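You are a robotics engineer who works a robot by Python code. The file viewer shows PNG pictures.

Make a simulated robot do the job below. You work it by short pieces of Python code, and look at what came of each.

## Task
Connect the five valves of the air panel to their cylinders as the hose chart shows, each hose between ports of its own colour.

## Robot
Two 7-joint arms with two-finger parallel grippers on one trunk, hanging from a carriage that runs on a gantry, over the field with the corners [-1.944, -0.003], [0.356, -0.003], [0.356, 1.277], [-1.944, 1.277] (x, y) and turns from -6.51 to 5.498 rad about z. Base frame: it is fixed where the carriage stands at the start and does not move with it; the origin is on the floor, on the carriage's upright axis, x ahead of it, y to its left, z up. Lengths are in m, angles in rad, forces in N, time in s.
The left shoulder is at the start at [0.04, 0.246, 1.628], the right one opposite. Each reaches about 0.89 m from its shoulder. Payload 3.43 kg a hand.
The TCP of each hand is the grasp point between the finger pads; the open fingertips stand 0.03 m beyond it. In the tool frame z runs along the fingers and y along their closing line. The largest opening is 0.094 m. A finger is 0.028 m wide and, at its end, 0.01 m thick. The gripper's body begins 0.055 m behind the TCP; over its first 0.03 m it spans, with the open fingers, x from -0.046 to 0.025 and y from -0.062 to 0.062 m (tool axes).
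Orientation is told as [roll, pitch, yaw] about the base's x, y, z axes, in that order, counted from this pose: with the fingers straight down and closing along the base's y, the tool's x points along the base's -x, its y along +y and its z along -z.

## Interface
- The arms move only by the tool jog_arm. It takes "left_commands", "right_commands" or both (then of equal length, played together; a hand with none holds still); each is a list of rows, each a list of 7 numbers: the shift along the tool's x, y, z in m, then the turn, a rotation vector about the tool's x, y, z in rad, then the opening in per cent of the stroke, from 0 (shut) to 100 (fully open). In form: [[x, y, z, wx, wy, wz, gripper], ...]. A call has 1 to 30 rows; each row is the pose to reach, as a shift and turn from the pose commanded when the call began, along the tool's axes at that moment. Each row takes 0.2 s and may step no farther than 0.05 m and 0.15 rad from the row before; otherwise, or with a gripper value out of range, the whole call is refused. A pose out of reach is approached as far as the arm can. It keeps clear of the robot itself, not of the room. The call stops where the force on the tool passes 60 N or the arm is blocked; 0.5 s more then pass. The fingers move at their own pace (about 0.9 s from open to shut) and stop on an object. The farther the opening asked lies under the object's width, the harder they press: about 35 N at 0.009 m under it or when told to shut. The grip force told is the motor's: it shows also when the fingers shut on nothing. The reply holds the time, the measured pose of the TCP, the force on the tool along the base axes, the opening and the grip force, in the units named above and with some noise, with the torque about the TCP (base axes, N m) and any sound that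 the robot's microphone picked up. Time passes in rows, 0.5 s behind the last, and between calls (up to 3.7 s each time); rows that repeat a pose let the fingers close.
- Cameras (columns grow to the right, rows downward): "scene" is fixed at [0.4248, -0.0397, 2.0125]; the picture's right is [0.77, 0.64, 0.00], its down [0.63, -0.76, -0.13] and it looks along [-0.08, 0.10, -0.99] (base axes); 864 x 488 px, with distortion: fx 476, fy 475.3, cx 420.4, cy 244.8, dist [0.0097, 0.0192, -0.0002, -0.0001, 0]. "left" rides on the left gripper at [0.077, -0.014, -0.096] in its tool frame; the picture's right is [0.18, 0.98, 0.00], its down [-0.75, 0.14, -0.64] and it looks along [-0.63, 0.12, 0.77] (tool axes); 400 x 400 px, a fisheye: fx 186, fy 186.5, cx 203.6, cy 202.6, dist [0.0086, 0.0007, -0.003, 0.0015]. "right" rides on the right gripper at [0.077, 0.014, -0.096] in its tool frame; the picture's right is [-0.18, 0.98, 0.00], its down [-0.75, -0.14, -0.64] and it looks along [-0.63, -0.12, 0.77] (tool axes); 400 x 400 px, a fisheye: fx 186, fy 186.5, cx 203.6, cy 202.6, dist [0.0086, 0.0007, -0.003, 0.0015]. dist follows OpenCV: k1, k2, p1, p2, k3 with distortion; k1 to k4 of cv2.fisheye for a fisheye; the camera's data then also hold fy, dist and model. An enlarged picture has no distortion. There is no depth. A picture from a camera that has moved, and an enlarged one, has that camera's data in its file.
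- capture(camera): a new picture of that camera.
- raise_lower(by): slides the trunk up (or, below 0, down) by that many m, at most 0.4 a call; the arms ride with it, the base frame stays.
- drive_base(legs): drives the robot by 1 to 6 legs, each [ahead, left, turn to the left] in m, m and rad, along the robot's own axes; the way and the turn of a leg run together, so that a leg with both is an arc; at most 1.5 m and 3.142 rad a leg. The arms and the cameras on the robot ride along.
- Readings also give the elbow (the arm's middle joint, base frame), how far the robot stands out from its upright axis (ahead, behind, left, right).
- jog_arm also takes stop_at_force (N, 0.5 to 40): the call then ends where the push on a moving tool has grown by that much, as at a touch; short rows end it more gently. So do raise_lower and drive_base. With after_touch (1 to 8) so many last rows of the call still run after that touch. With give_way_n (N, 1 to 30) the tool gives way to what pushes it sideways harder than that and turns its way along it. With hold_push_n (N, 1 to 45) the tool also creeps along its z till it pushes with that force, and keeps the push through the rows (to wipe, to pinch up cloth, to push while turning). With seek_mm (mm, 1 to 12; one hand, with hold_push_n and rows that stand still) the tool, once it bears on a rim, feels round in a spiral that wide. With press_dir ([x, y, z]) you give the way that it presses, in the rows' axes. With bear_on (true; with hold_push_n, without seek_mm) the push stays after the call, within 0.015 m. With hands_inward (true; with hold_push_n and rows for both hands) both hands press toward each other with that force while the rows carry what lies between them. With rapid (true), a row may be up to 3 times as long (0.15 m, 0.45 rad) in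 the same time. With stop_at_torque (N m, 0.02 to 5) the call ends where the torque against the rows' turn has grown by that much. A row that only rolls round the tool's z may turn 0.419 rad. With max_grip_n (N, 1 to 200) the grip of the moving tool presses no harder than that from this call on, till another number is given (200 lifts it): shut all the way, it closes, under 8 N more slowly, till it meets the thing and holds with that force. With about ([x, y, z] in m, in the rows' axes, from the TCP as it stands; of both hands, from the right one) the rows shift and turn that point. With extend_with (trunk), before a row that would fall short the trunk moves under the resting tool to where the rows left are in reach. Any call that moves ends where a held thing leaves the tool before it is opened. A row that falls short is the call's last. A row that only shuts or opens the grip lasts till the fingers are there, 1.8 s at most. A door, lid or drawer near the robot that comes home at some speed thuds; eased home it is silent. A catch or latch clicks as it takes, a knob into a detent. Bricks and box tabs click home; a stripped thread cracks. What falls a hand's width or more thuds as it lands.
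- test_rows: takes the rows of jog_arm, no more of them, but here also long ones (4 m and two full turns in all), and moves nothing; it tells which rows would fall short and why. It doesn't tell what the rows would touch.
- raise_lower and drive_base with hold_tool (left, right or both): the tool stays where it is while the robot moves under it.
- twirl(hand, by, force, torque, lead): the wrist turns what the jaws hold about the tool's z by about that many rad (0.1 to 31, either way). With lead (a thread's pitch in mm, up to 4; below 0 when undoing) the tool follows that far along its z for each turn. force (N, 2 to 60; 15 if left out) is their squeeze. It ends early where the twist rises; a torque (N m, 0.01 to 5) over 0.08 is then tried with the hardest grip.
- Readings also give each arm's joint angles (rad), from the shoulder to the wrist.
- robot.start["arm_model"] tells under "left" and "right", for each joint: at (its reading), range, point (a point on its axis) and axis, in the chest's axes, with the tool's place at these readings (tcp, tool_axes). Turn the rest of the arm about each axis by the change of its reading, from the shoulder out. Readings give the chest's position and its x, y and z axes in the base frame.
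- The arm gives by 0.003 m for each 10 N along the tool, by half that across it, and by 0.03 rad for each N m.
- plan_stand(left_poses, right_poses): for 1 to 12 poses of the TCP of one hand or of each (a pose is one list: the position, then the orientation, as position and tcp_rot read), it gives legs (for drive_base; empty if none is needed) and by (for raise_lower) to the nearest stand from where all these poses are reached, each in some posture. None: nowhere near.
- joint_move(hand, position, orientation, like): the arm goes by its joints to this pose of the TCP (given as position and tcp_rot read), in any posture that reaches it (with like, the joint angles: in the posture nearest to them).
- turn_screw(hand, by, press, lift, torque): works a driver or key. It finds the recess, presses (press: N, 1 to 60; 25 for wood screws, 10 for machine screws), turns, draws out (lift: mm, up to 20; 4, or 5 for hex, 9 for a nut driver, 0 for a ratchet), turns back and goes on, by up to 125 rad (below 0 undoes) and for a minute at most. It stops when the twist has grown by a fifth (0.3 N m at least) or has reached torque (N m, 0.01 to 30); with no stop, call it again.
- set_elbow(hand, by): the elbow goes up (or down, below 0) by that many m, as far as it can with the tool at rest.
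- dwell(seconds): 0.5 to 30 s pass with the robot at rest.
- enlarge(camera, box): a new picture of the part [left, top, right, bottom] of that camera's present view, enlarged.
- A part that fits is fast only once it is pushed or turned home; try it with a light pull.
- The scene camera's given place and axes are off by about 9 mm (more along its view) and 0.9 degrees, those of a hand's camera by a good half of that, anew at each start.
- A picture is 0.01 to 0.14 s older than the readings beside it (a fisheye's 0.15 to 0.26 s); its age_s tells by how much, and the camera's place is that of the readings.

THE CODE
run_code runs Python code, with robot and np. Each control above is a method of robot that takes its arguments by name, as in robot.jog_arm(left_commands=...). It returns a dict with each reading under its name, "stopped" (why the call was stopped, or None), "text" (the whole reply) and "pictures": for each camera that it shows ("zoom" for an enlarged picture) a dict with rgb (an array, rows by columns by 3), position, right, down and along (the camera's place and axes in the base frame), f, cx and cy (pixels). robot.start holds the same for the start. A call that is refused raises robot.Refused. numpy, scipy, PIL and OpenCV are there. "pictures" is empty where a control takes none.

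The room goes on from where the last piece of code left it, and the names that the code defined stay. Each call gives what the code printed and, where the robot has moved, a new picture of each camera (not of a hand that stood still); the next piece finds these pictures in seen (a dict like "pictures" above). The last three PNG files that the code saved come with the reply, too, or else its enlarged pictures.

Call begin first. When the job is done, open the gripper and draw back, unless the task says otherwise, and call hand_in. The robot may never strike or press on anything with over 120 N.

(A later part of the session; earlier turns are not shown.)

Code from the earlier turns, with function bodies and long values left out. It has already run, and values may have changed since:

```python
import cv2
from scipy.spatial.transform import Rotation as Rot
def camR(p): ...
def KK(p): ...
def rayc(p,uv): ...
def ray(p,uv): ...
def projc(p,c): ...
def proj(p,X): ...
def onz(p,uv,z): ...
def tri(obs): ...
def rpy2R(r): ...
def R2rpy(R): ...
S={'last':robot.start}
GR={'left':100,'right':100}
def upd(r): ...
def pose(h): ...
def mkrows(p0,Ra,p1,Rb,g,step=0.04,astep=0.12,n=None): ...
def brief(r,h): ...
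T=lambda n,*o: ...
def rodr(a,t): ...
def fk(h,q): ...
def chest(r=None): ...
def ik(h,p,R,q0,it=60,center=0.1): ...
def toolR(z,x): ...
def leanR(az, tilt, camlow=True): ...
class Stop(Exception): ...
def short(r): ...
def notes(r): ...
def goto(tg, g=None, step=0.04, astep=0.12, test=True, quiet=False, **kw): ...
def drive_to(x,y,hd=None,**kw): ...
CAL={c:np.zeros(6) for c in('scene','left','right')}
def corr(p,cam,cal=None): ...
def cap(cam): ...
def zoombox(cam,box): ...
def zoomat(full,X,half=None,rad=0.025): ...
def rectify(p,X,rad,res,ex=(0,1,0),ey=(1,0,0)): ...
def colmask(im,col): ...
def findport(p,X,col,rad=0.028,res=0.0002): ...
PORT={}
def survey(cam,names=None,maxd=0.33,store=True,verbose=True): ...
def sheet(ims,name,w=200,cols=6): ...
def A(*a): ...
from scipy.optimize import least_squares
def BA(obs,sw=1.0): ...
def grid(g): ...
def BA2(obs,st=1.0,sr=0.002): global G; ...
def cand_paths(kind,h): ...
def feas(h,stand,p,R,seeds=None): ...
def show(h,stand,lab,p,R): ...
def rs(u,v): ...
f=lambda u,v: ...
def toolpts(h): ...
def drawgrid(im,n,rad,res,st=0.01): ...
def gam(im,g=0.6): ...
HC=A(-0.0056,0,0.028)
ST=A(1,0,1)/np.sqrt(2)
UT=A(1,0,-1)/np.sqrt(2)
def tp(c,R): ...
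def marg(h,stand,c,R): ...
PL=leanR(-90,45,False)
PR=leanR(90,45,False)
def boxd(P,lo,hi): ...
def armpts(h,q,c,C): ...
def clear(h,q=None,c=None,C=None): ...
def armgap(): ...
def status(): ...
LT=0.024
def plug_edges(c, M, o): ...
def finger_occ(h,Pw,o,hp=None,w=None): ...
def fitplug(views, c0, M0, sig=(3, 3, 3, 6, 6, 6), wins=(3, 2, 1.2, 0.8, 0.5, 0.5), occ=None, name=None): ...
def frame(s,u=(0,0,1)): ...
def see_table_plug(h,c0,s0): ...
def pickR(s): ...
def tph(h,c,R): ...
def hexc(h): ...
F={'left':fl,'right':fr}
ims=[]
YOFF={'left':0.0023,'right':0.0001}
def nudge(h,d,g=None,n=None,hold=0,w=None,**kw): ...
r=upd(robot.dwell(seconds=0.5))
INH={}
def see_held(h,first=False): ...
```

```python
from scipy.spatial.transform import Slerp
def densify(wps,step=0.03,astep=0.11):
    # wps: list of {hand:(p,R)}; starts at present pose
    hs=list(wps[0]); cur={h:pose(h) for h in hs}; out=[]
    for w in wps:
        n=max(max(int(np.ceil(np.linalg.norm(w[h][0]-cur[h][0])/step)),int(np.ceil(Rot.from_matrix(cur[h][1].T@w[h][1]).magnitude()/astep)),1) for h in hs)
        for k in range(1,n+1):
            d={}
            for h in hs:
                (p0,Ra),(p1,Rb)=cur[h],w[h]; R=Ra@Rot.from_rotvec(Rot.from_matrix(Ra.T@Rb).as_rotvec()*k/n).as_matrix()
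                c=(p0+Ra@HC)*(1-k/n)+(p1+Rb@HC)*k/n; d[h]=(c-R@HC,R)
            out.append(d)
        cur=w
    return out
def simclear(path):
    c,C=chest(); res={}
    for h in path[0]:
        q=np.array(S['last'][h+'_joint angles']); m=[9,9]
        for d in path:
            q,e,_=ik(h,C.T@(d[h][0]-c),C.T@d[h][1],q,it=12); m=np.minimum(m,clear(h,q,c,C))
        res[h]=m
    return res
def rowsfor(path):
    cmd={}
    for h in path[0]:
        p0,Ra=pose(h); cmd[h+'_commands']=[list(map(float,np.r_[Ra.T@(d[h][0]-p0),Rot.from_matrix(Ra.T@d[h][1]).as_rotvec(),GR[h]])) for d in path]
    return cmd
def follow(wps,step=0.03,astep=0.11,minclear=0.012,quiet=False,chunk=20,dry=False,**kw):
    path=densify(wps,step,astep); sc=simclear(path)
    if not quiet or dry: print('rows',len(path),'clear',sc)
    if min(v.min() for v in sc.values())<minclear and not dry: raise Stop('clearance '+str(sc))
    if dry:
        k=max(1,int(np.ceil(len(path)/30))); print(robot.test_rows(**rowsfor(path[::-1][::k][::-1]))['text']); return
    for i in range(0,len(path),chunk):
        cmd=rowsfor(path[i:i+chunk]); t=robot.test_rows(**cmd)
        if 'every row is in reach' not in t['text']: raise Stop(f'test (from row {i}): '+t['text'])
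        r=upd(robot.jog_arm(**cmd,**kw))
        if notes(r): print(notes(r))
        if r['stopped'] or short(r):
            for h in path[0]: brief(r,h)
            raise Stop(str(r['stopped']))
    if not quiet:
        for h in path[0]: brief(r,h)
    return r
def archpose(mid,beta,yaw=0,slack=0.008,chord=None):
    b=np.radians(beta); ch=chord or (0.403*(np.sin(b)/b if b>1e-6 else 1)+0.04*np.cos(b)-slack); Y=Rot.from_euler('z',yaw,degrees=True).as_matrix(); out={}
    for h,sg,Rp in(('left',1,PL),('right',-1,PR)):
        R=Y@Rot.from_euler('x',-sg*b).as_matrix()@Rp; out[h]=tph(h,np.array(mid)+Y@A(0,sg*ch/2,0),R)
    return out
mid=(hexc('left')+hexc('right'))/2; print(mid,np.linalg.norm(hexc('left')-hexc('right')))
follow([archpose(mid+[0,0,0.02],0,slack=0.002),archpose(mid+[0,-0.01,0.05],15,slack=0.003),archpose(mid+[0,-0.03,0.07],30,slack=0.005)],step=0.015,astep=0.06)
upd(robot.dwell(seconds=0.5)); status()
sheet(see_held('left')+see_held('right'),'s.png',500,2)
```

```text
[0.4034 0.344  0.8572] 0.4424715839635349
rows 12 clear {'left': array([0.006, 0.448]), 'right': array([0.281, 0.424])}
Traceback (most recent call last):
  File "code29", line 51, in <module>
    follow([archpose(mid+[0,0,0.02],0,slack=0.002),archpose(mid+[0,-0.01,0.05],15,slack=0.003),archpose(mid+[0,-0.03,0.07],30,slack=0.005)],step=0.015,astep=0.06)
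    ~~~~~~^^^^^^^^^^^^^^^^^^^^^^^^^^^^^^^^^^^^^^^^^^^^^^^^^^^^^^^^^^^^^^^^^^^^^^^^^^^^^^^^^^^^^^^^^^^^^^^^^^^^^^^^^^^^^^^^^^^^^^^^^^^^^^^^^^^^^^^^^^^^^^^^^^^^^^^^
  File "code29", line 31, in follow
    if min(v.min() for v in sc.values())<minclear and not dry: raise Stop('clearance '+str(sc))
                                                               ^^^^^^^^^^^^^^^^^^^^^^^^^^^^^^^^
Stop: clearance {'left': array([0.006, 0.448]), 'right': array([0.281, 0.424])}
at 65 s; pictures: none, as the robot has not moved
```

```python
follow([archpose(mid+[0,-0.002,0.025],0,slack=0.003),archpose(mid+[0,-0.03,0.06],15,slack=0.003),archpose(mid+[0,-0.06,0.08],30,slack=0.005)],step=0.015,astep=0.06)
upd(robot.dwell(seconds=0.5)); status()
sheet(see_held('left')+see_held('right'),'s.png',500,2)
```

```text
rows 12 clear {'left': array([0.034, 0.448]), 'right': array([0.282, 0.424])}
left p [0.4002, 0.4903, 0.9673] rot [-0.003, 0.258, -1.572] F [0.0, 0.2, -0.3] T [-0.01, -0.02, -0.05] w 0.0169 gf 35.2 STOP: None
right p [0.4026, 0.079, 0.9672] rot [0.0, 0.261, 1.567] F [0.6, 0.0, 0.4] T [0.0, -0.01, -0.01] w 0.0169 gf 35.3 STOP: None
left q [0.204, 0.337, -0.929, 1.349, -0.918, -1.314, 0.183] elbow [0.2236, 0.6824, 1.309] clear rail/chart 0.034 0.468
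right q [0.195, 0.616, -0.927, 1.452, -0.93, -1.114, 0.188] elbow [0.2196, -0.0769, 1.3467] clear rail/chart 0.43 0.452
arm gap 0.205 t 69.0
left held: d(s,u,y) mm [ 1.6 -3.9 -0.2] axis tilt (u,y) deg [2.1 0.2] roll 1.1 q 0.9 w 0.0169
right held: d(s,u,y) mm [ 1.8 -2.1 -2. ] axis tilt (u,y) deg [1.7 1.2] roll 0.3 q 0.91 w 0.0169
at 69 s; pictures: scene, right, left, s.png
```

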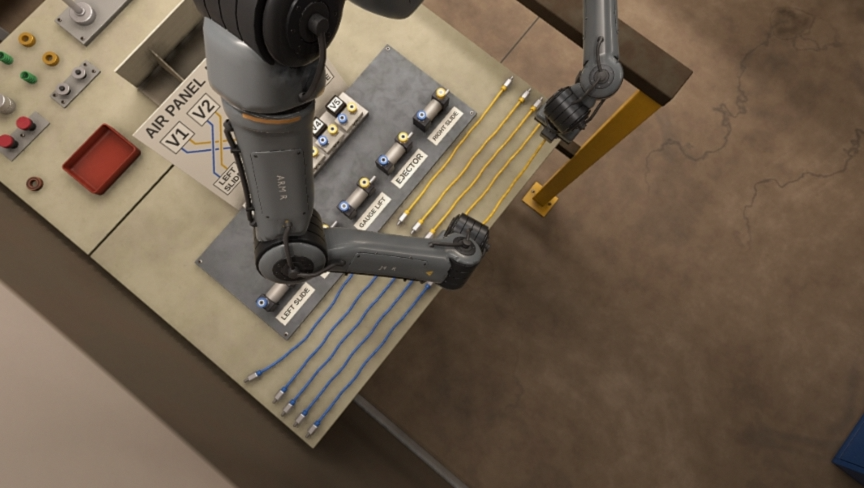

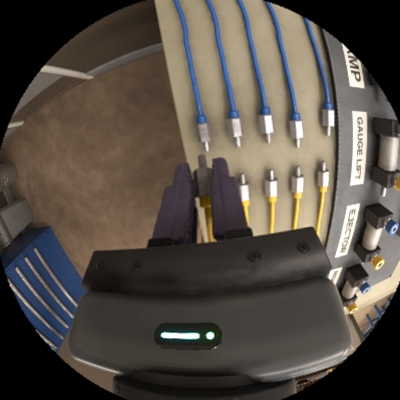

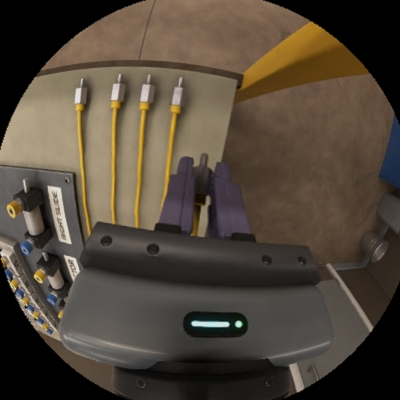

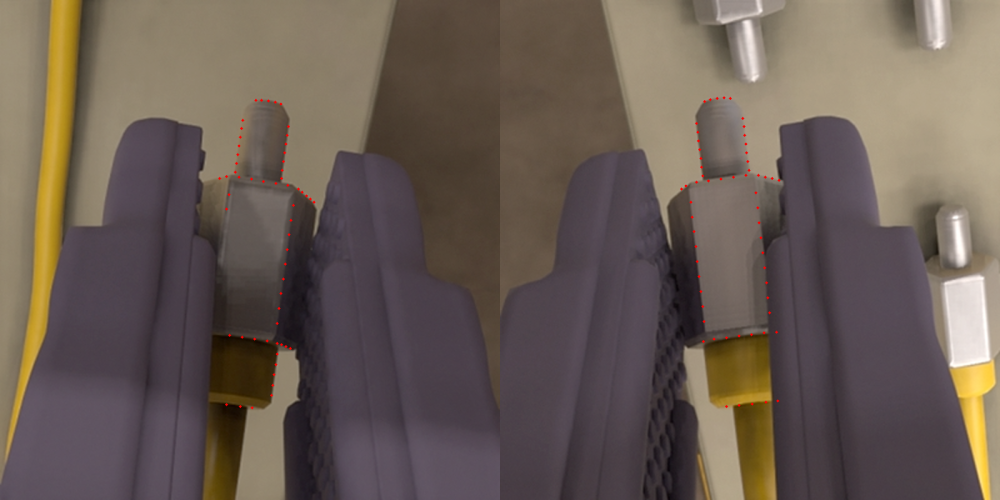

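```python
def heldview(h,rad=0.03,res=0.0001):
    p,R=pose(h); full=cap(h); z=zoomat(full,p+R@(HC+0.004*ST),rad=rad+0.004)
    print(h,'cam in tool',R.T@(z['raw']['position']-p),R.T@z['raw']['along'])
    im,n=rectify(z,p+R@HC,rad,res,ex=R[:,1],ey=-R@ST); return drawgrid(gam(im),n,rad,res,0.005)
sheet([heldview('left'),heldview('right')],'s.png',601,2)
```

```text
left cam in tool [ 0.0763 -0.0124 -0.0944] [-0.6313  0.1173  0.7667]
right cam in tool [ 0.0773  0.0129 -0.0943] [-0.6315 -0.1175  0.7664]
at 69 s; pictures: s.png
```

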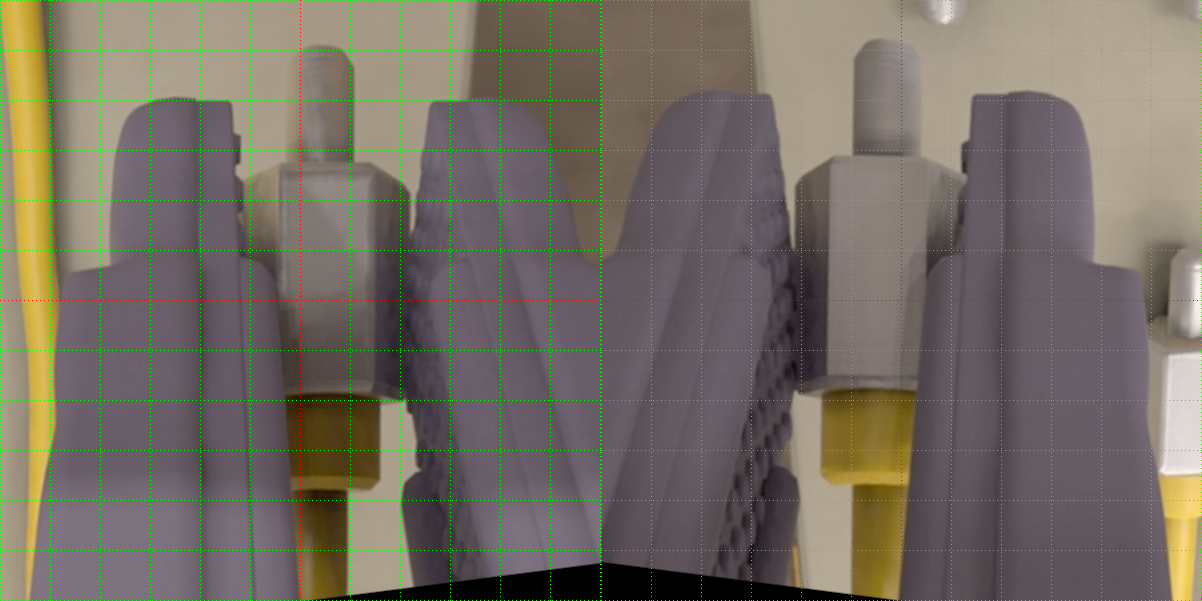

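```python
MOUNT={}
for h,sg in(('left',-1),('right',1)):
    al=A(-0.6314,-sg*0.1175,0.7665);al/=np.linalg.norm(al);ri=np.cross(al,A(0,0,1))*1.0;ri/=np.linalg.norm(ri)
    if ri[1]<0: ri=-ri
    MOUNT[h]=(A(0.077,sg*0.014,-0.096),np.c_[ri,np.cross(al,ri),al]); print(MOUNT[h][1].T)
def corr(p,cam,hp=None):
    cal=CAL[cam]
    if cam=='scene':
        R=camR(p); u,s,vt=np.linalg.svd(R); R=u@vt; o=np.array(p['position'])
    else:
        pt,Rt=hp or pose(cam); o=pt+Rt@MOUNT[cam][0]; R=Rt@MOUNT[cam][1]
    q=dict(p); q['position']=o+R@cal[:3]; q['right'],q['down'],q['along']=(R@Rot.from_rotvec(cal[3:]).as_matrix()).T; q['raw']=p; q['cam']=cam; return q
v0=[heldview('left'),heldview('right')]
see_held('left');see_held('right')
follow([archpose(mid+[0,-0.08,0.11],45),archpose(mid+[0,-0.095,0.13],60),archpose(mid+[0,-0.105,0.15],75),archpose(mid+[0,-0.11,0.16],90)],step=0.02,astep=0.07)
upd(robot.dwell(seconds=0.5)); status()
v1=[heldview('left'),heldview('right')]
see_held('left');see_held('right')
sheet(v0+v1,'s.png',601,2)
```

```text
[[ 0.183   0.9831 -0.    ]
 [-0.7536  0.1402 -0.6422]
 [-0.6314  0.1175  0.7665]]
[[-0.183   0.9831  0.    ]
 [-0.7536 -0.1402 -0.6422]
 [-0.6314 -0.1175  0.7665]]
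left cam in tool [ 0.0763 -0.0124 -0.0944] [-0.6313  0.1173  0.7667]
right cam in tool [ 0.0773  0.0129 -0.0943] [-0.6315 -0.1175  0.7664]
left held: d(s,u,y) mm [ 0.9 -1.9 -1.6] axis tilt (u,y) deg [1.8 0.2] roll 60.3 q 0.9 w 0.0169
right held: d(s,u,y) mm [ 0.4 -1.3 -0.8] axis tilt (u,y) deg [1.6 0.9] roll 59.8 q 0.96 w 0.0169
rows 16 clear {'left': array([0.035, 0.472]), 'right': array([0.446, 0.456])}
left p [0.4015, 0.3824, 1.0306] rot [0.005, -0.783, -1.574] F [0.6, 0.2, -0.4] T [0.02, -0.02, -0.05] w 0.0169 gf 35.1 STOP: None
right p [0.4054, 0.0864, 1.0321] rot [-0.001, -0.785, 1.575] F [0.2, 0.7, 0.1] T [-0.01, -0.04, 0.04] w 0.0169 gf 35.3 STOP: None
left q [0.033, 0.435, -0.658, 1.499, -0.92, -0.311, -0.035] elbow [0.1727, 0.7179, 1.3138] clear rail/chart 0.048 0.48
right q [0.042, 0.857, -0.634, 1.41, -0.981, 0.162, -0.105] elbow [0.179, -0.1431, 1.394] clear rail/chart 0.525 0.462
arm gap 0.299 t 73.3
left cam in tool [ 0.0762 -0.0138 -0.0966] [-0.6326  0.119   0.7653]
right cam in tool [ 0.0766  0.0151 -0.0972] [-0.6305 -0.1182  0.7671]
left held: d(s,u,y) mm [ 0.4 -0.1 -1.8] axis tilt (u,y) deg [0.9 0.3] roll 60.3 q 0.79 w 0.0169
right held: d(s,u,y) mm [ 0.1  0.  -0.7] axis tilt (u,y) deg [1.2 0.9] roll 0.0 q 0.85 w 0.0169
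at 73 s; pictures: scene, right, left, s.png
```

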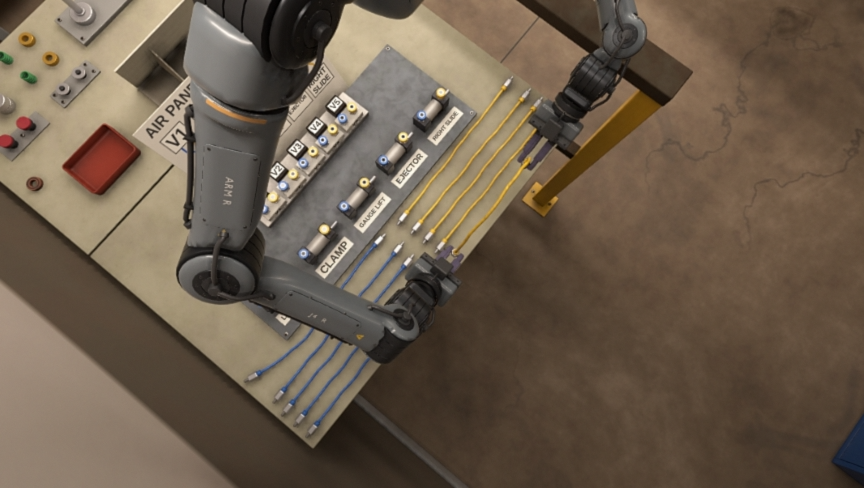

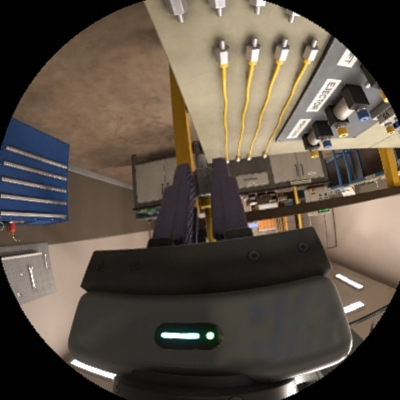

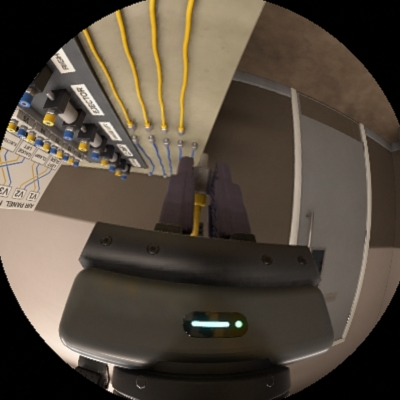

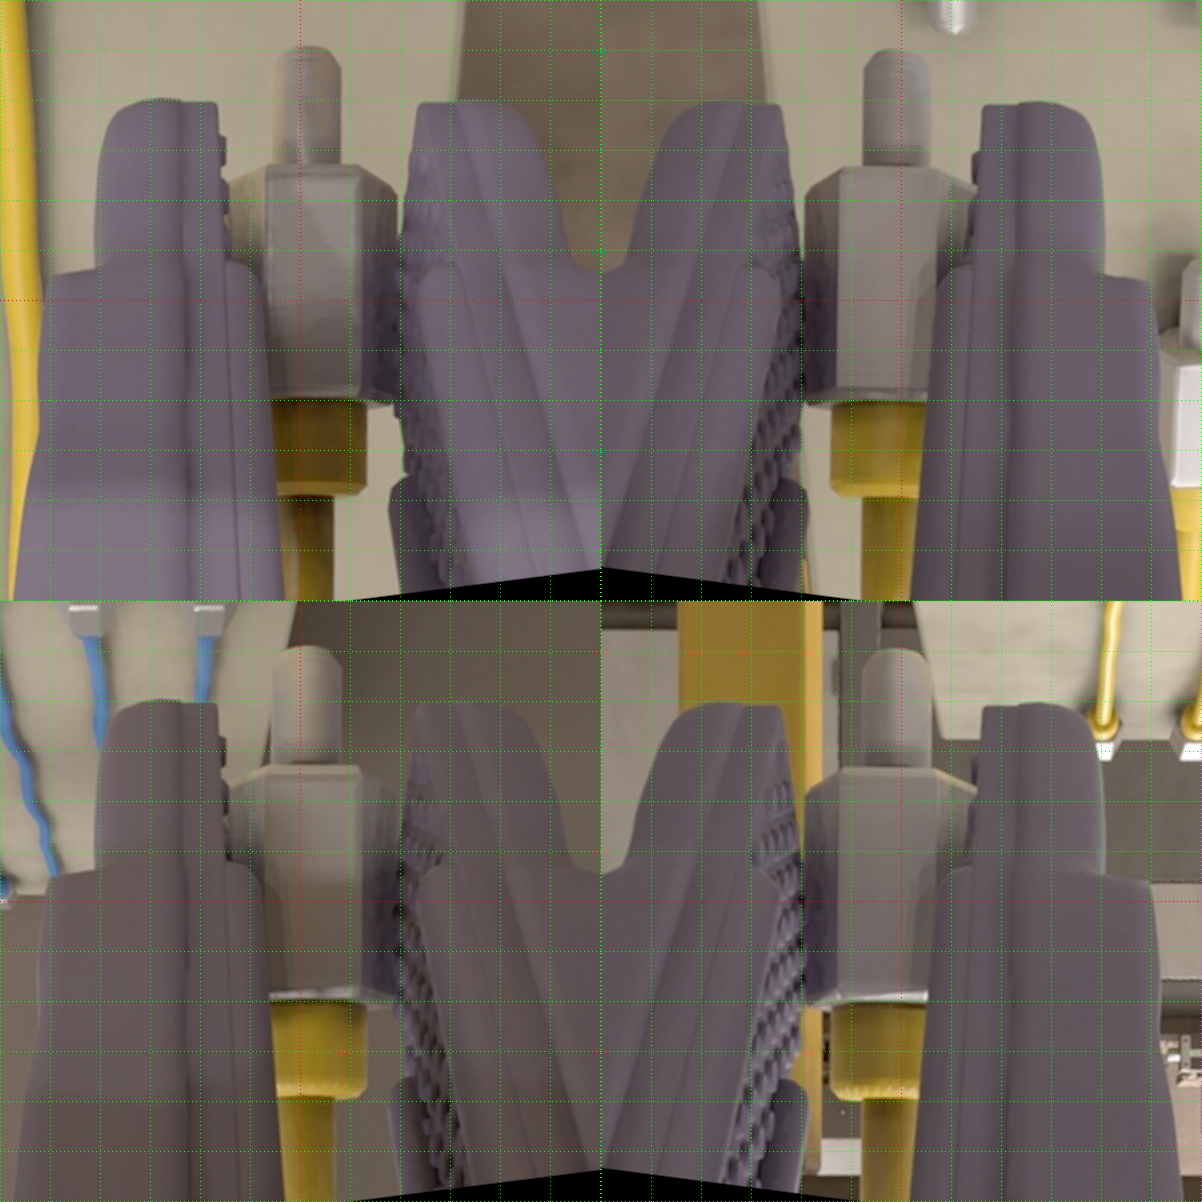

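```python
YOFF={'left':0.0006,'right':-0.0006}
a=zoombox('scene',[400,120,600,290]); b=zoombox('right',[160,130,260,250])
status()
```

```text
left q [0.033, 0.435, -0.658, 1.499, -0.92, -0.311, -0.035] elbow [0.1727, 0.7179, 1.3138] clear rail/chart 0.048 0.48
right q [0.042, 0.857, -0.634, 1.41, -0.981, 0.162, -0.105] elbow [0.179, -0.1431, 1.394] clear rail/chart 0.525 0.462
arm gap 0.299 t 73.3
at 73 s; pictures: 310_zoom.png, 311_zoom.png
```

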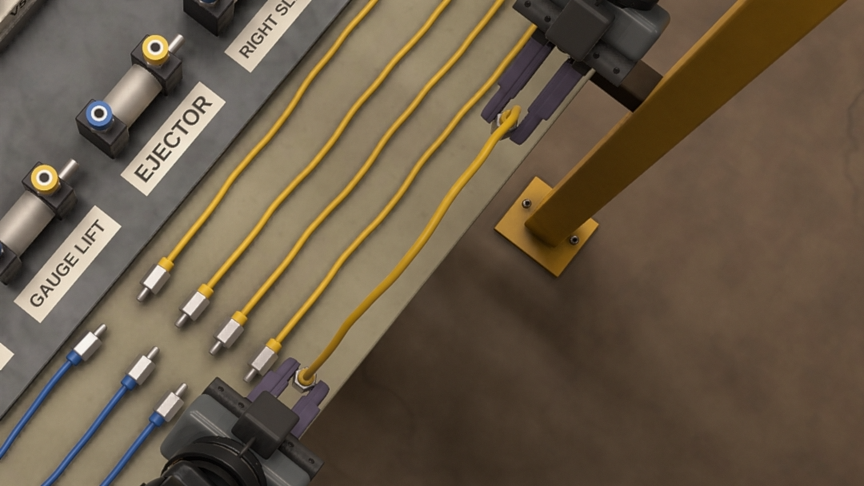

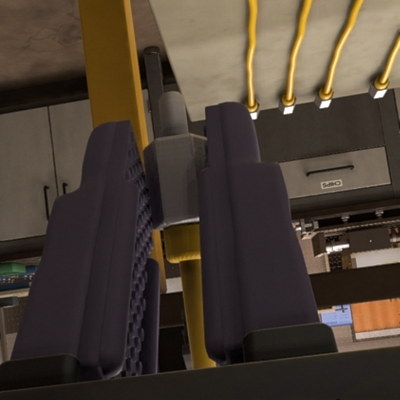

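```python
def over(h,port,az,z): 
    P_=PORT[port] if isinstance(port,str) else port
    return tph(h,A(P_[0],P_[1],z),leanR(az,45))
w1={'left':over('left',A(0.27,0.38),55,1.02),'right':over('right',A(0.2,0.14),-90,1.02)}
w2={'left':over('left','RSy',25,1.0),'right':over('right','V4y',-90,1.0)}
w3={'left':over('left','RSy',25,0.97),'right':over('right','V4y',-90,0.97)}
follow([w1,w2,w3],dry=True)
follow([w1,w2,w3],step=0.025,astep=0.08); upd(robot.dwell(seconds=0.5)); status()
```

```text
rows 17 clear {'left': array([0.047, 0.296]), 'right': array([0.463, 0.097])}
every row is in reach
rows 20 clear {'left': array([0.047, 0.296]), 'right': array([0.463, 0.097])}
left p [0.1549, 0.4183, 0.9884] rot [0.002, -0.787, -2.705] F [0.2, 0.0, -0.4] T [-0.01, -0.01, -0.02] w 0.0169 gf 35.5 STOP: None
right p [-0.0133, 0.1484, 0.9862] rot [0.001, -0.786, 1.567] F [0.0, 0.9, -0.1] T [0.01, -0.02, 0.03] w 0.0169 gf 35.0 STOP: None
left q [0.239, 0.473, -1.323, 1.431, -1.206, -0.298, -0.494] elbow [0.225, 0.7186, 1.3241] clear rail/chart 0.052 0.297
right q [-0.834, 0.833, -0.757, 1.573, -0.241, 0.206, -0.525] elbow [-0.0212, -0.1379, 1.4467] clear rail/chart 0.463 0.097
arm gap 0.302 t 78.3
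at 78 s; pictures: scene, right, left
```

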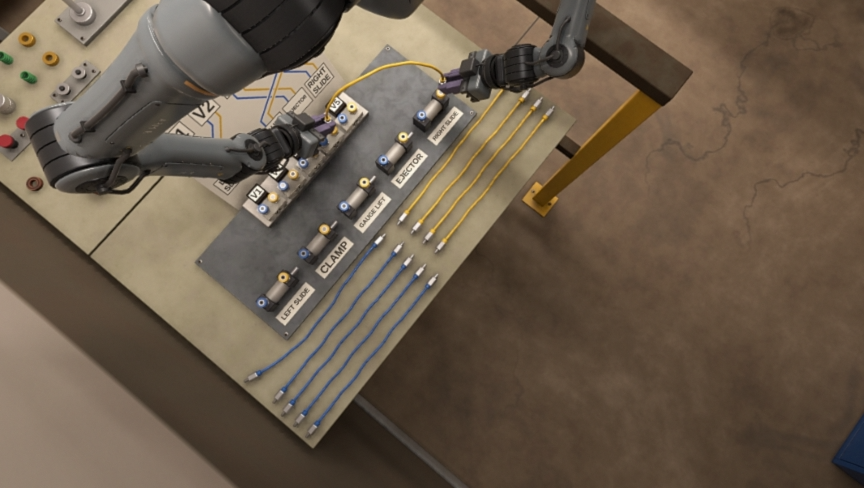

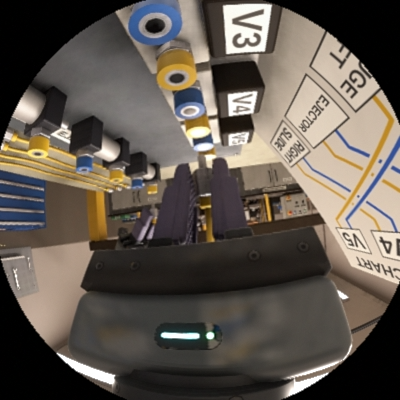

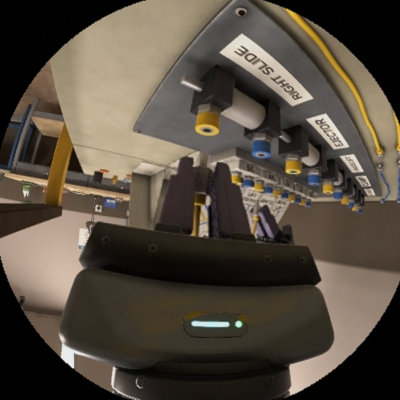

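```python
USED=set()
def localize(h,maxn=7,target=None,verbose=True,maxd=0.30):
    full=cap(h); cand=[]
    for n,X in PORT.items():
        if n in USED: continue
        d=X-full['position']; dist=np.linalg.norm(d)
        if dist>maxd or -d[2]/dist<0.2 or d@full['along']/dist<np.cos(np.radians(57)): continue
        if finger_occ(h,X[None]+A(0,0,0),full['position']).any(): continue
        cand.append((dist if n!=target else 0,n))
    cand.sort(); obs=[];ims=[]
    for _,n in cand[:maxn]:
        z=zoomat(full,PORT[n],rad=0.02); b,im=findport(z,PORT[n],n[-1],rad=0.022); ims.append(im)
        if b is not None and np.linalg.norm(b[0]-PORT[n])<0.012:
            d=b[0]-z['position']; obs.append((n,d/np.linalg.norm(d),b[1]/np.linalg.norm(d)))
    p,R=pose(h); o=full['position']; c=p+R@HC
    def res(x):
        Q=Rot.from_rotvec(x[3:]).as_matrix(); oo=c+x[:3]+Q@(o-c); e=[]
        for n,d,ra in obs: e+=list(np.cross(PORT[n]-oo,Q@d)/0.0001)
        return np.r_[e,x[:3]/0.0012,x[3:]/0.004]
    s=least_squares(res,np.zeros(6),x_scale=0.001,loss='soft_l1',f_scale=2); x=s.x; Q=Rot.from_rotvec(x[3:]).as_matrix()
    sd=np.sqrt(np.diag(np.linalg.inv(s.jac.T@s.jac)))
    if verbose: print(h,'loc',[o_[0] for o_ in obs],'corr mm/mrad',(x*1000).round(1),'sd',(sd[:3]*1000).round(2),'res',(np.linalg.norm(res(x)[:-6].reshape(-1,3),axis=1)*0.1).round(2))
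    return (c+x[:3]+Q@(p-c),Q@R),ims,obs
def tiperr(h,port,hp):
    p,R=hp; ct,Mt=INH[h]; tip=p+R@(ct+LT*Mt[:,0]); e=tip-PORT[port]
    print(h,port,'tip-port mm',(e*1000).round(2),'along lean/lat',round(e@(R@UT)*1000,2),round(e@R[:,1]*1000,2),'axis',(R@Mt[:,0]).round(3)); return e
al=[]
LP={}
for h,n in(('left','RSy'),('right','V4y')):
    LP[h],ims,obs=localize(h,target=n); al+=ims; see_held(h); tiperr(h,n,LP[h])
sheet(al,'s.png',170,7)
```

```text
left loc ['RSy', 'RSb', 'EJy'] corr mm/mrad [ 0.2  1.4 -0.5  1.4 -0.1 -0.1] sd [0.54 0.29 0.32] res [0.03 0.04 0.02]
left held: d(s,u,y) mm [ 0.8 -1.4  0. ] axis tilt (u,y) deg [2.2 0.1] roll 0.2 q 0.93 w 0.0169
left RSy tip-port mm [ 0.73 -0.6  23.61] along lean/lat 0.39 0.86 axis [ 0.035  0.015 -0.999]
right loc ['V3b', 'V3y', 'V4b', 'GLy'] corr mm/mrad [ 0.7  0.6 -0.9 -0.6 -1.3 -3.4] sd [0.1  0.16 0.19] res [0.02 0.02 0.05 0.01]
right held: d(s,u,y) mm [ 0.1 -0.1 -0. ] axis tilt (u,y) deg [1.3 0.7] roll -0.1 q 0.9 w 0.0169
right V4y tip-port mm [-0.17 -0.45 21.84] along lean/lat 0.49 0.14 axis [-0.011 -0.025 -1.   ]
at 78 s; pictures: s.png
```

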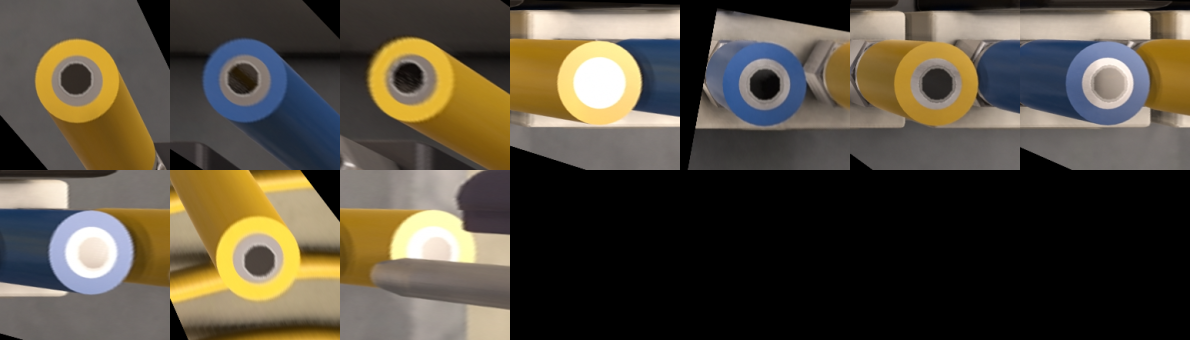

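```python
def overlay(z,c,M,k=2,col=(255,0,0),crop=None):
    P,_=plug_edges(c,M,z['position']); im=cv2.resize(gam(z['rgb'],0.75),None,fx=k,fy=k,interpolation=cv2.INTER_CUBIC)
    for u in proj(z,c+P@M.T): cv2.circle(im,tuple(np.round((u+0.5)*k-0.5).astype(int).tolist()),1,col,-1)
    if crop:
        u=proj(z,c)*k; r=int(crop*z['f']/np.linalg.norm(c-z['position'])*k); im=cv2.getRectSubPix(im,(2*r,2*r),(float(u[0]),float(u[1])))
    return im
sc=cap('scene'); ims=[]
for h,o in(('left','right'),('right','left')):
    p,R=LP[h]; c=p+R@INH[h][0]; M=R@INH[h][1]
    ims.append(overlay(zoomat(sc,c,half=41),c,M,k=4,crop=0.04))
    z=zoomat(cap(o),c,half=22); z=corr(z['raw'],o,LP[o]); ims.append(overlay(z,c,M,k=3,crop=0.04))
sheet(ims,'s.png',600,2)
```

```text
at 78 s; pictures: s.png
```

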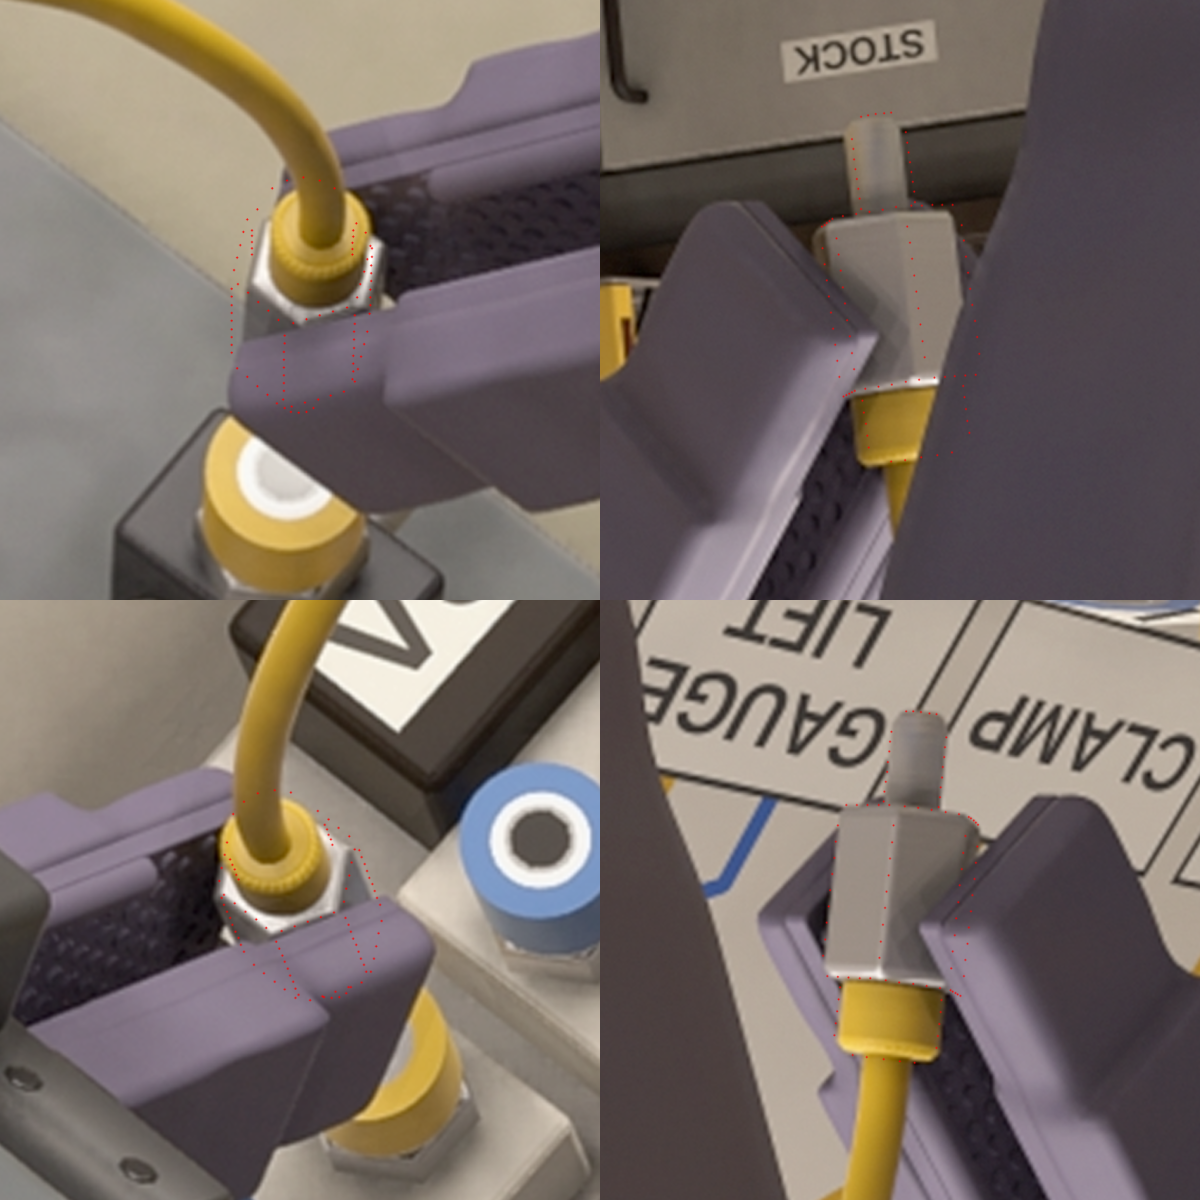

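```python
OTH={'left':'right','right':'left'}
def multifit(h,use=('own','scene','other'),usig=1.0):
    p,R=LP[h]; c0=p+R@(HC+A(0,YOFF[h],0)+0.0007*UT); M0=R@frame(ST,UT); o=OTH[h]; V=[]
    if h in INH: c0=c0+R@ST*((INH[h][0]-HC)@ST)
    if 'own' in use: V.append(corr(zoomat(cap(h),c0+R@ST*0.002,rad=0.034)['raw'],h,LP[h]))
    if 'scene' in use: V.append(zoomat(cap('scene'),c0,half=41))
    if 'other' in use: V.append(corr(zoomat(cap(o),c0,half=26)['raw'],o,LP[o]))
    def occ(P,z):
        m=finger_occ(h,P,z['position'],LP[h])
        if z['cam']==o: m|=finger_occ2(o,P,z['position'],LP[o])
        return m
    c,M,q,ims=fitplug(V,c0,M0,sig=(3,usig,1,5,2,3),occ=occ,wins=(1.5,1,0.7,0.5,0.5))
    ct=R.T@(c-p);Mt=R.T@M;B=np.c_[ST,UT,A(0,1,0)]
    print(h,use,'d(s,u,y)',(B.T@(ct-HC-A(0,YOFF[h],0))*1000).round(2),'tilt',np.degrees((B.T@Mt[:,0])[1:]).round(1),'tip u',round(((ct+LT*Mt[:,0]-HC)@UT)*1000,2),'q',round(q,2))
    return (ct,Mt),[overlay(z,c,M,k=3,crop=0.035) for z in V]
def finger_occ(h,Pw,o,hp=None,w=None,back=False):
    p,R=hp or pose(h); w=S['last'][h+'_grip_width'] if w is None else w
    P=(Pw-p)@R; oo=R.T@(o-p); occ=np.zeros(len(P),bool)
    D=oo-P; L=np.linalg.norm(D,axis=1)[:,None]; D=D/L
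    for t in np.arange(0,min(0.45,L.max()-0.02),0.0015):
        Q=P+D*t; y=np.abs(Q[:,1]-YOFF[h]); inner=w/2-0.0005-0.002*(Q[:,2]<0.008)
        occ|=(np.abs(Q[:,0])<0.0152)&(Q[:,2]<0.0312)&(Q[:,2]>-0.06)&(y>inner)&(y<w/2+0.012+0.25*(0.03-Q[:,2]))
    return occ
finger_occ2=finger_occ
al=[]
for h in('left','right'):
    multifit(h,('own','scene')); multifit(h,('own','other')); INH[h],ims=multifit(h); al+=ims
tiperr('left','RSy',LP['left']);tiperr('right','V4y',LP['right'])
sheet(al,'s.png',450,3)
```

```text
left ('own', 'scene') d(s,u,y) [ 0.31  0.17 -0.16] tilt [1.1 0.2] tip u 0.63 q 0.71
Traceback (most recent call last):
  File "code37", line 27, in <module>
    multifit(h,('own','scene')); multifit(h,('own','other')); INH[h],ims=multifit(h); al+=ims
                                 ~~~~~~~~^^^^^^^^^^^^^^^^^^^
  File "code37", line 12, in multifit
    c,M,q,ims=fitplug(V,c0,M0,sig=(3,usig,1,5,2,3),occ=occ,wins=(1.5,1,0.7,0.5,0.5))
              ~~~~~~~^^^^^^^^^^^^^^^^^^^^^^^^^^^^^^^^^^^^^^^^^^^^^^^^^^^^^^^^^^^^^^^
  File "code24", line 56, in fitplug
    prof=prof+cv2.remap(g,Q[...,0],Q[...,1],cv2.INTER_LINEAR,borderMode=cv2.BORDER_REPLICATE)/3
              ~~~~~~~~~^^^^^^^^^^^^^^^^^^^^^^^^^^^^^^^^^^^^^^^^^^^^^^^^^^^^^^^^^^^^^^^^^^^^^^
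cv2.error: OpenCV(4.12.0) /io/opencv/modules/imgproc/src/imgwarp.cpp:1703: error: (-215:Assertion failed) !_map1.empty() in function 'remap'
at 78 s; pictures: 343_zoom.png, 345_zoom.png, 347_zoom.png
```

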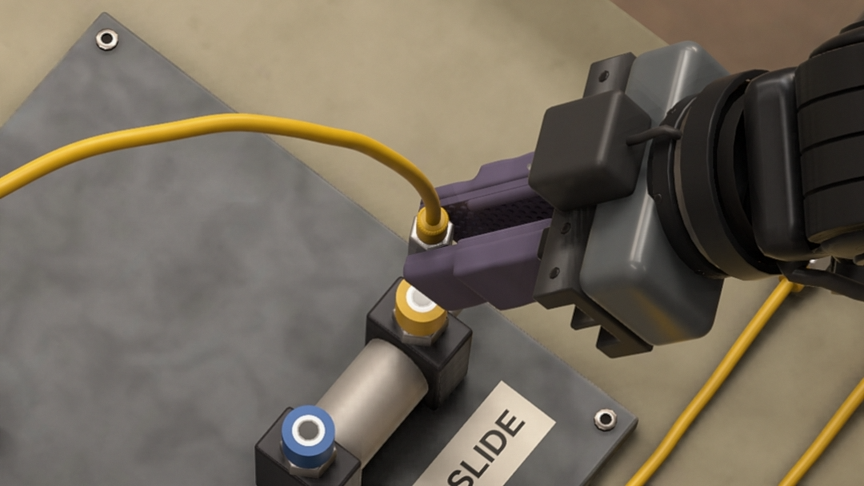

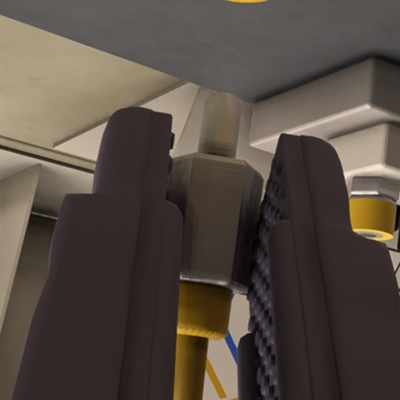

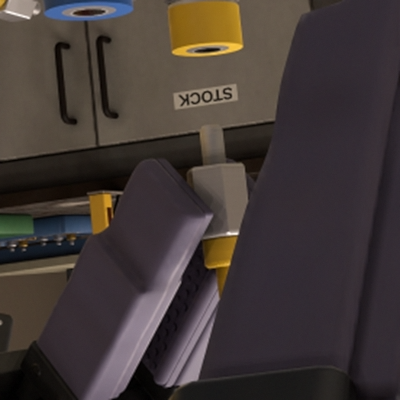

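```python
def finger_occ(h,Pw,o,hp=None,w=None):
    p,R=hp or pose(h); w=S['last'][h+'_grip_width'] if w is None else w
    P=(Pw-p)@R; oo=R.T@(o-p); occ=np.zeros(len(P),bool)
    D=oo-P; L=np.linalg.norm(D,axis=1)[:,None]; D=D/L
    for t in np.arange(0,min(0.45,L.max()-0.02),0.0015):
        Q=P+D*t; y=np.abs(Q[:,1]-YOFF[h]); inner=w/2-0.0005-0.002*(Q[:,2]<0.008); outer=w/2+np.where(Q[:,2]>0.013,0.0115,0.0145+0.03*(0.013-Q[:,2]))
        occ|=(np.abs(Q[:,0])<0.0152)&(Q[:,2]<0.0312)&(Q[:,2]>-0.06)&(y>inner)&(y<outer)
    return occ
finger_occ2=finger_occ
_fit0=fitplug
def fitplug(views,c0,M0,occ=None,**kw):
    keep=[]
    for z in views:
        P,_=plug_edges(c0,M0,z['position'])
        if occ is None or (~occ(c0+P@M0.T,z)).sum()>=14: keep.append(z)
    return _fit0(keep,c0,M0,occ=occ,**kw)
al=[]
for h in('left','right'):
    multifit(h,('own','scene')); multifit(h,('own','other')); INH[h],ims=multifit(h); al+=ims
tiperr('left','RSy',LP['left']);tiperr('right','V4y',LP['right'])
sheet(al,'s.png',450,3)
```

```text
left ('own', 'scene') d(s,u,y) [ 0.29  0.17 -0.16] tilt [1.1 0.3] tip u 0.61 q 0.71
left ('own', 'other') d(s,u,y) [ 0.33  0.34 -0.04] tilt [ 1.1 -0.1] tip u 0.8 q 0.77
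left ('own', 'scene', 'other') d(s,u,y) [ 0.35  0.24 -0.06] tilt [1.3 0. ] tip u 0.78 q 0.7
right ('own', 'scene') d(s,u,y) [-0.15  0.71  0.08] tilt [0.3 0.4] tip u 0.83 q 0.71
right ('own', 'other') d(s,u,y) [ 0.05  0.2  -0.11] tilt [0.9 0.9] tip u 0.56 q 0.81
right ('own', 'scene', 'other') d(s,u,y) [0.05 0.42 0.02] tilt [0.5 0.6] tip u 0.62 q 0.66
left RSy tip-port mm [ 1.82 -0.   24.05] along lean/lat 1.63 0.78 axis [ 0.02   0.008 -1.   ]
right V4y tip-port mm [-0.13 -0.62 21.88] along lean/lat 0.66 0.1 axis [-0.008 -0.011 -1.   ]
at 78 s; pictures: s.png
```

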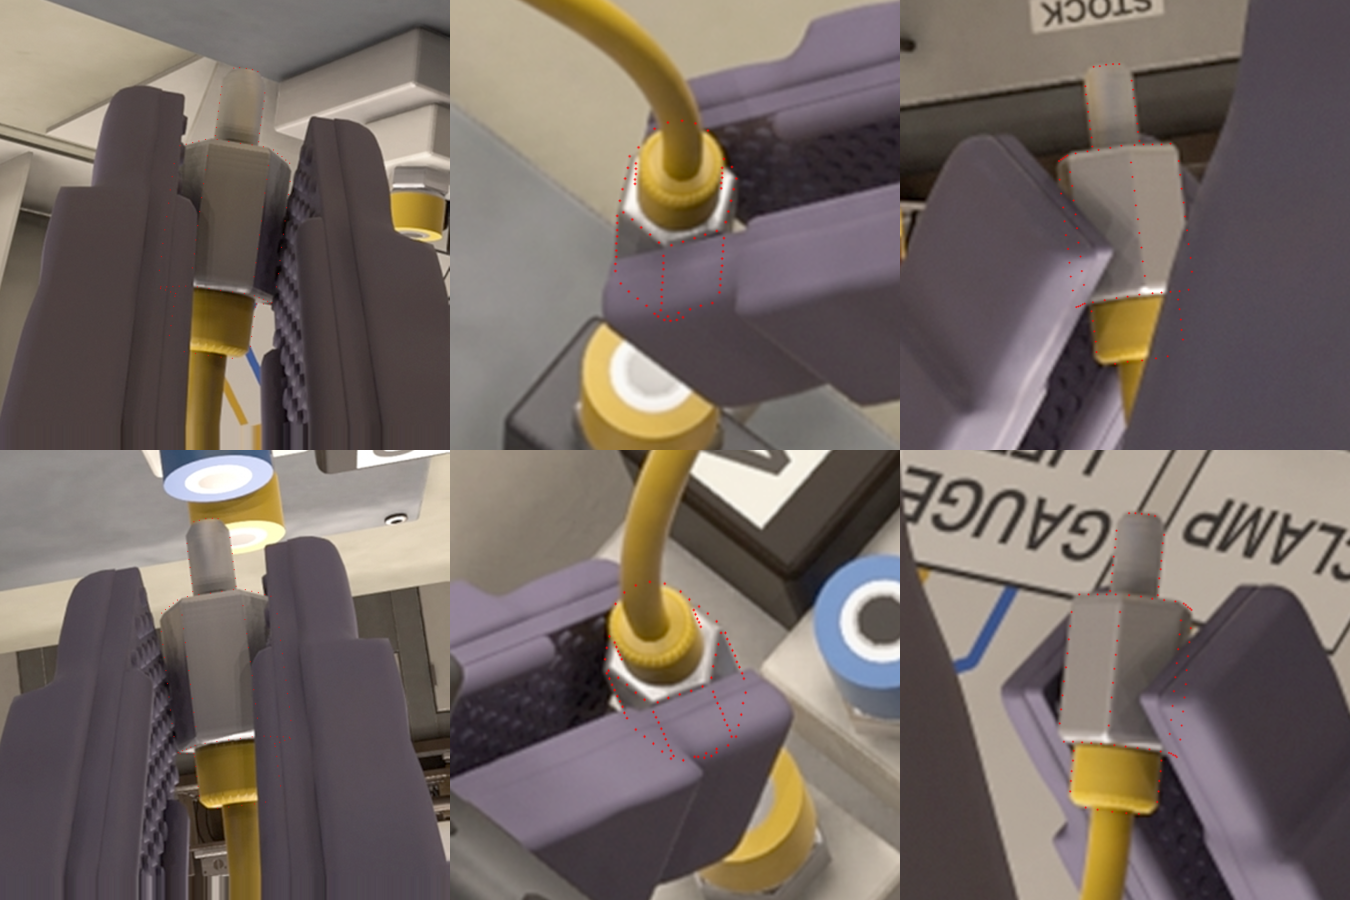

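```python
e=tiperr('left','RSy',LP['left']); 
r=nudge('left',A(0,0,0.008)-e,hold=2); brief(r,'left'); upd(robot.dwell(seconds=0.5))
LP['left'],ims,obs=localize('left',target='RSy'); e=tiperr('left','RSy',LP['left'])
LP['right'],ims2,obs=localize('right',target='V4y')
INH['left'],im3=multifit('left'); e=tiperr('left','RSy',LP['left'])
sheet(ims+im3,'s.png',350,3)
```

```text
left RSy tip-port mm [ 1.82 -0.   24.05] along lean/lat 1.63 0.78 axis [ 0.02   0.008 -1.   ]
left p [0.1522, 0.4177, 0.9726] rot [0.002, -0.787, -2.705] F [-0.5, -0.1, -0.5] T [-0.02, -0.02, -0.01] w 0.0169 gf 34.9 STOP: None
left loc ['RSy', 'RSb', 'EJy'] corr mm/mrad [ 1.3  1.3 -1.1  1.1 -0.4  2.6] sd [0.57 0.34 0.28] res [0.03 0.03 0.  ]
left RSy tip-port mm [ 0.13 -0.61  7.9 ] along lean/lat -0.14 0.61 axis [ 0.02   0.008 -1.   ]
right loc ['V3b', 'V3y', 'V4b', 'GLy'] corr mm/mrad [ 0.6  0.5 -0.8 -0.6 -1.3 -3.3] sd [0.1  0.16 0.19] res [0.02 0.03 0.05 0.01]
left ('own', 'scene', 'other') d(s,u,y) [ 0.24  0.57 -0.06] tilt [ 0.6 -0.1] tip u 0.82 q 0.67
left RSy tip-port mm [ 0.14 -0.53  8.01] along lean/lat -0.11 0.54 axis [ 0.008  0.005 -1.   ]
at 80 s; pictures: scene, left, s.png
```

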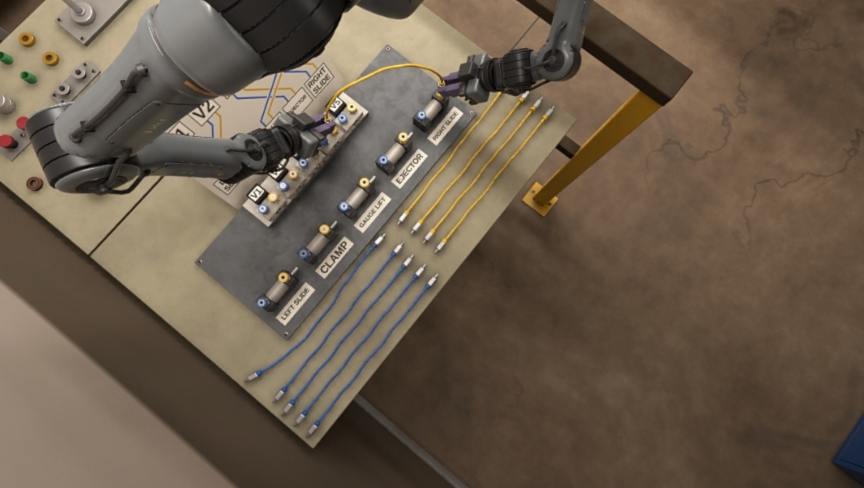

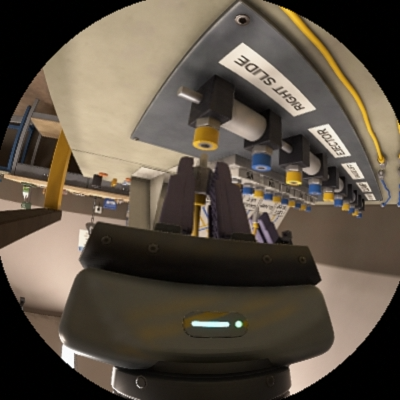

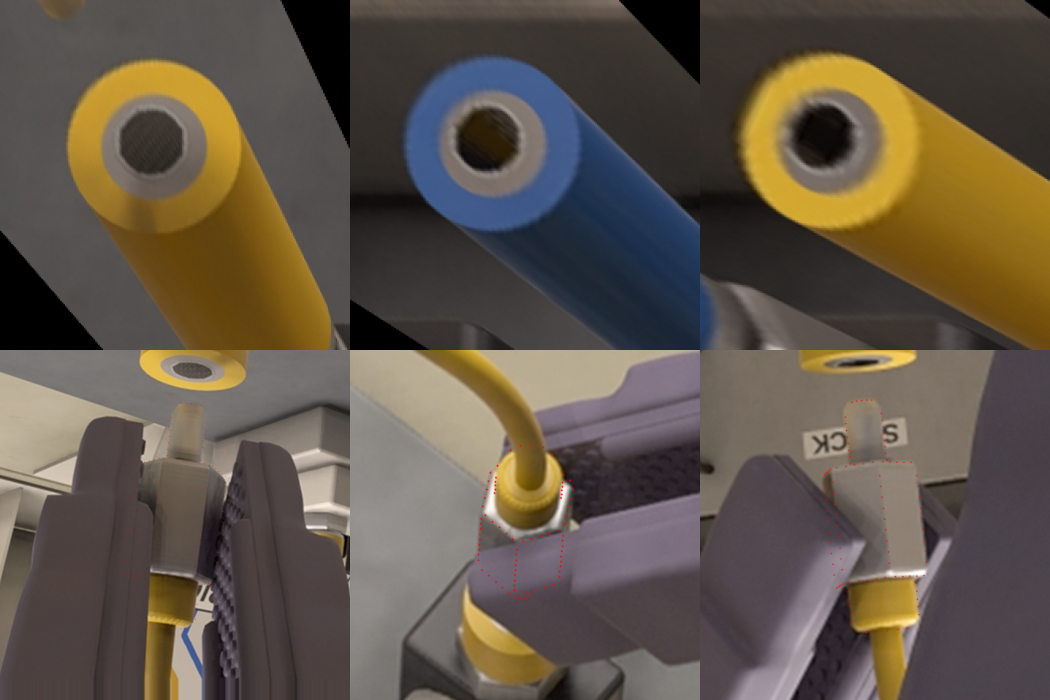

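```python
r=nudge('left',A(-e[0],e[1]*-1,-0.005),hold=1)
z0=hexc('left')[2]; print('hex z',z0)
r=nudge('left',[0,0,-0.017],n=17,stop_at_force=6); brief(r,'left'); print(hexc('left'))
r=upd(robot.dwell(seconds=0.6)); print(r['left_mean force'],hexc('left'))
p,R=pose('left'); a=zoomat(cap('left'),PORT['RSy'],rad=0.035); b=zoomat(cap('right'),PORT['RSy'],half=26); sheet([gam(a['rgb']),gam(b['rgb'])],'s.png',600,2)
```

```text
hex z 0.9513464859306971
["stopped in row 10 (left hand): the force on the tool changed by as much as was asked; the commanded pose now lies on the row's line, as far along as the tool got"]
left p [0.1514, 0.4185, 0.9607] rot [-0.001, -0.782, -2.705] F [1.1, 1.6, -4.3] T [0.1, -0.14, 0.03] w 0.0169 gf 35.3 STOP: stopped in row 10 (left hand): the force on the tool changed by as much as was asked; the commanded pose now lies on the row's line, as far along as the tool got
[0.1302 0.408  0.9448]
[1.54, 0.72, -4.57] [0.1302 0.408  0.9452]
at 83 s; pictures: scene, left, s.png
```

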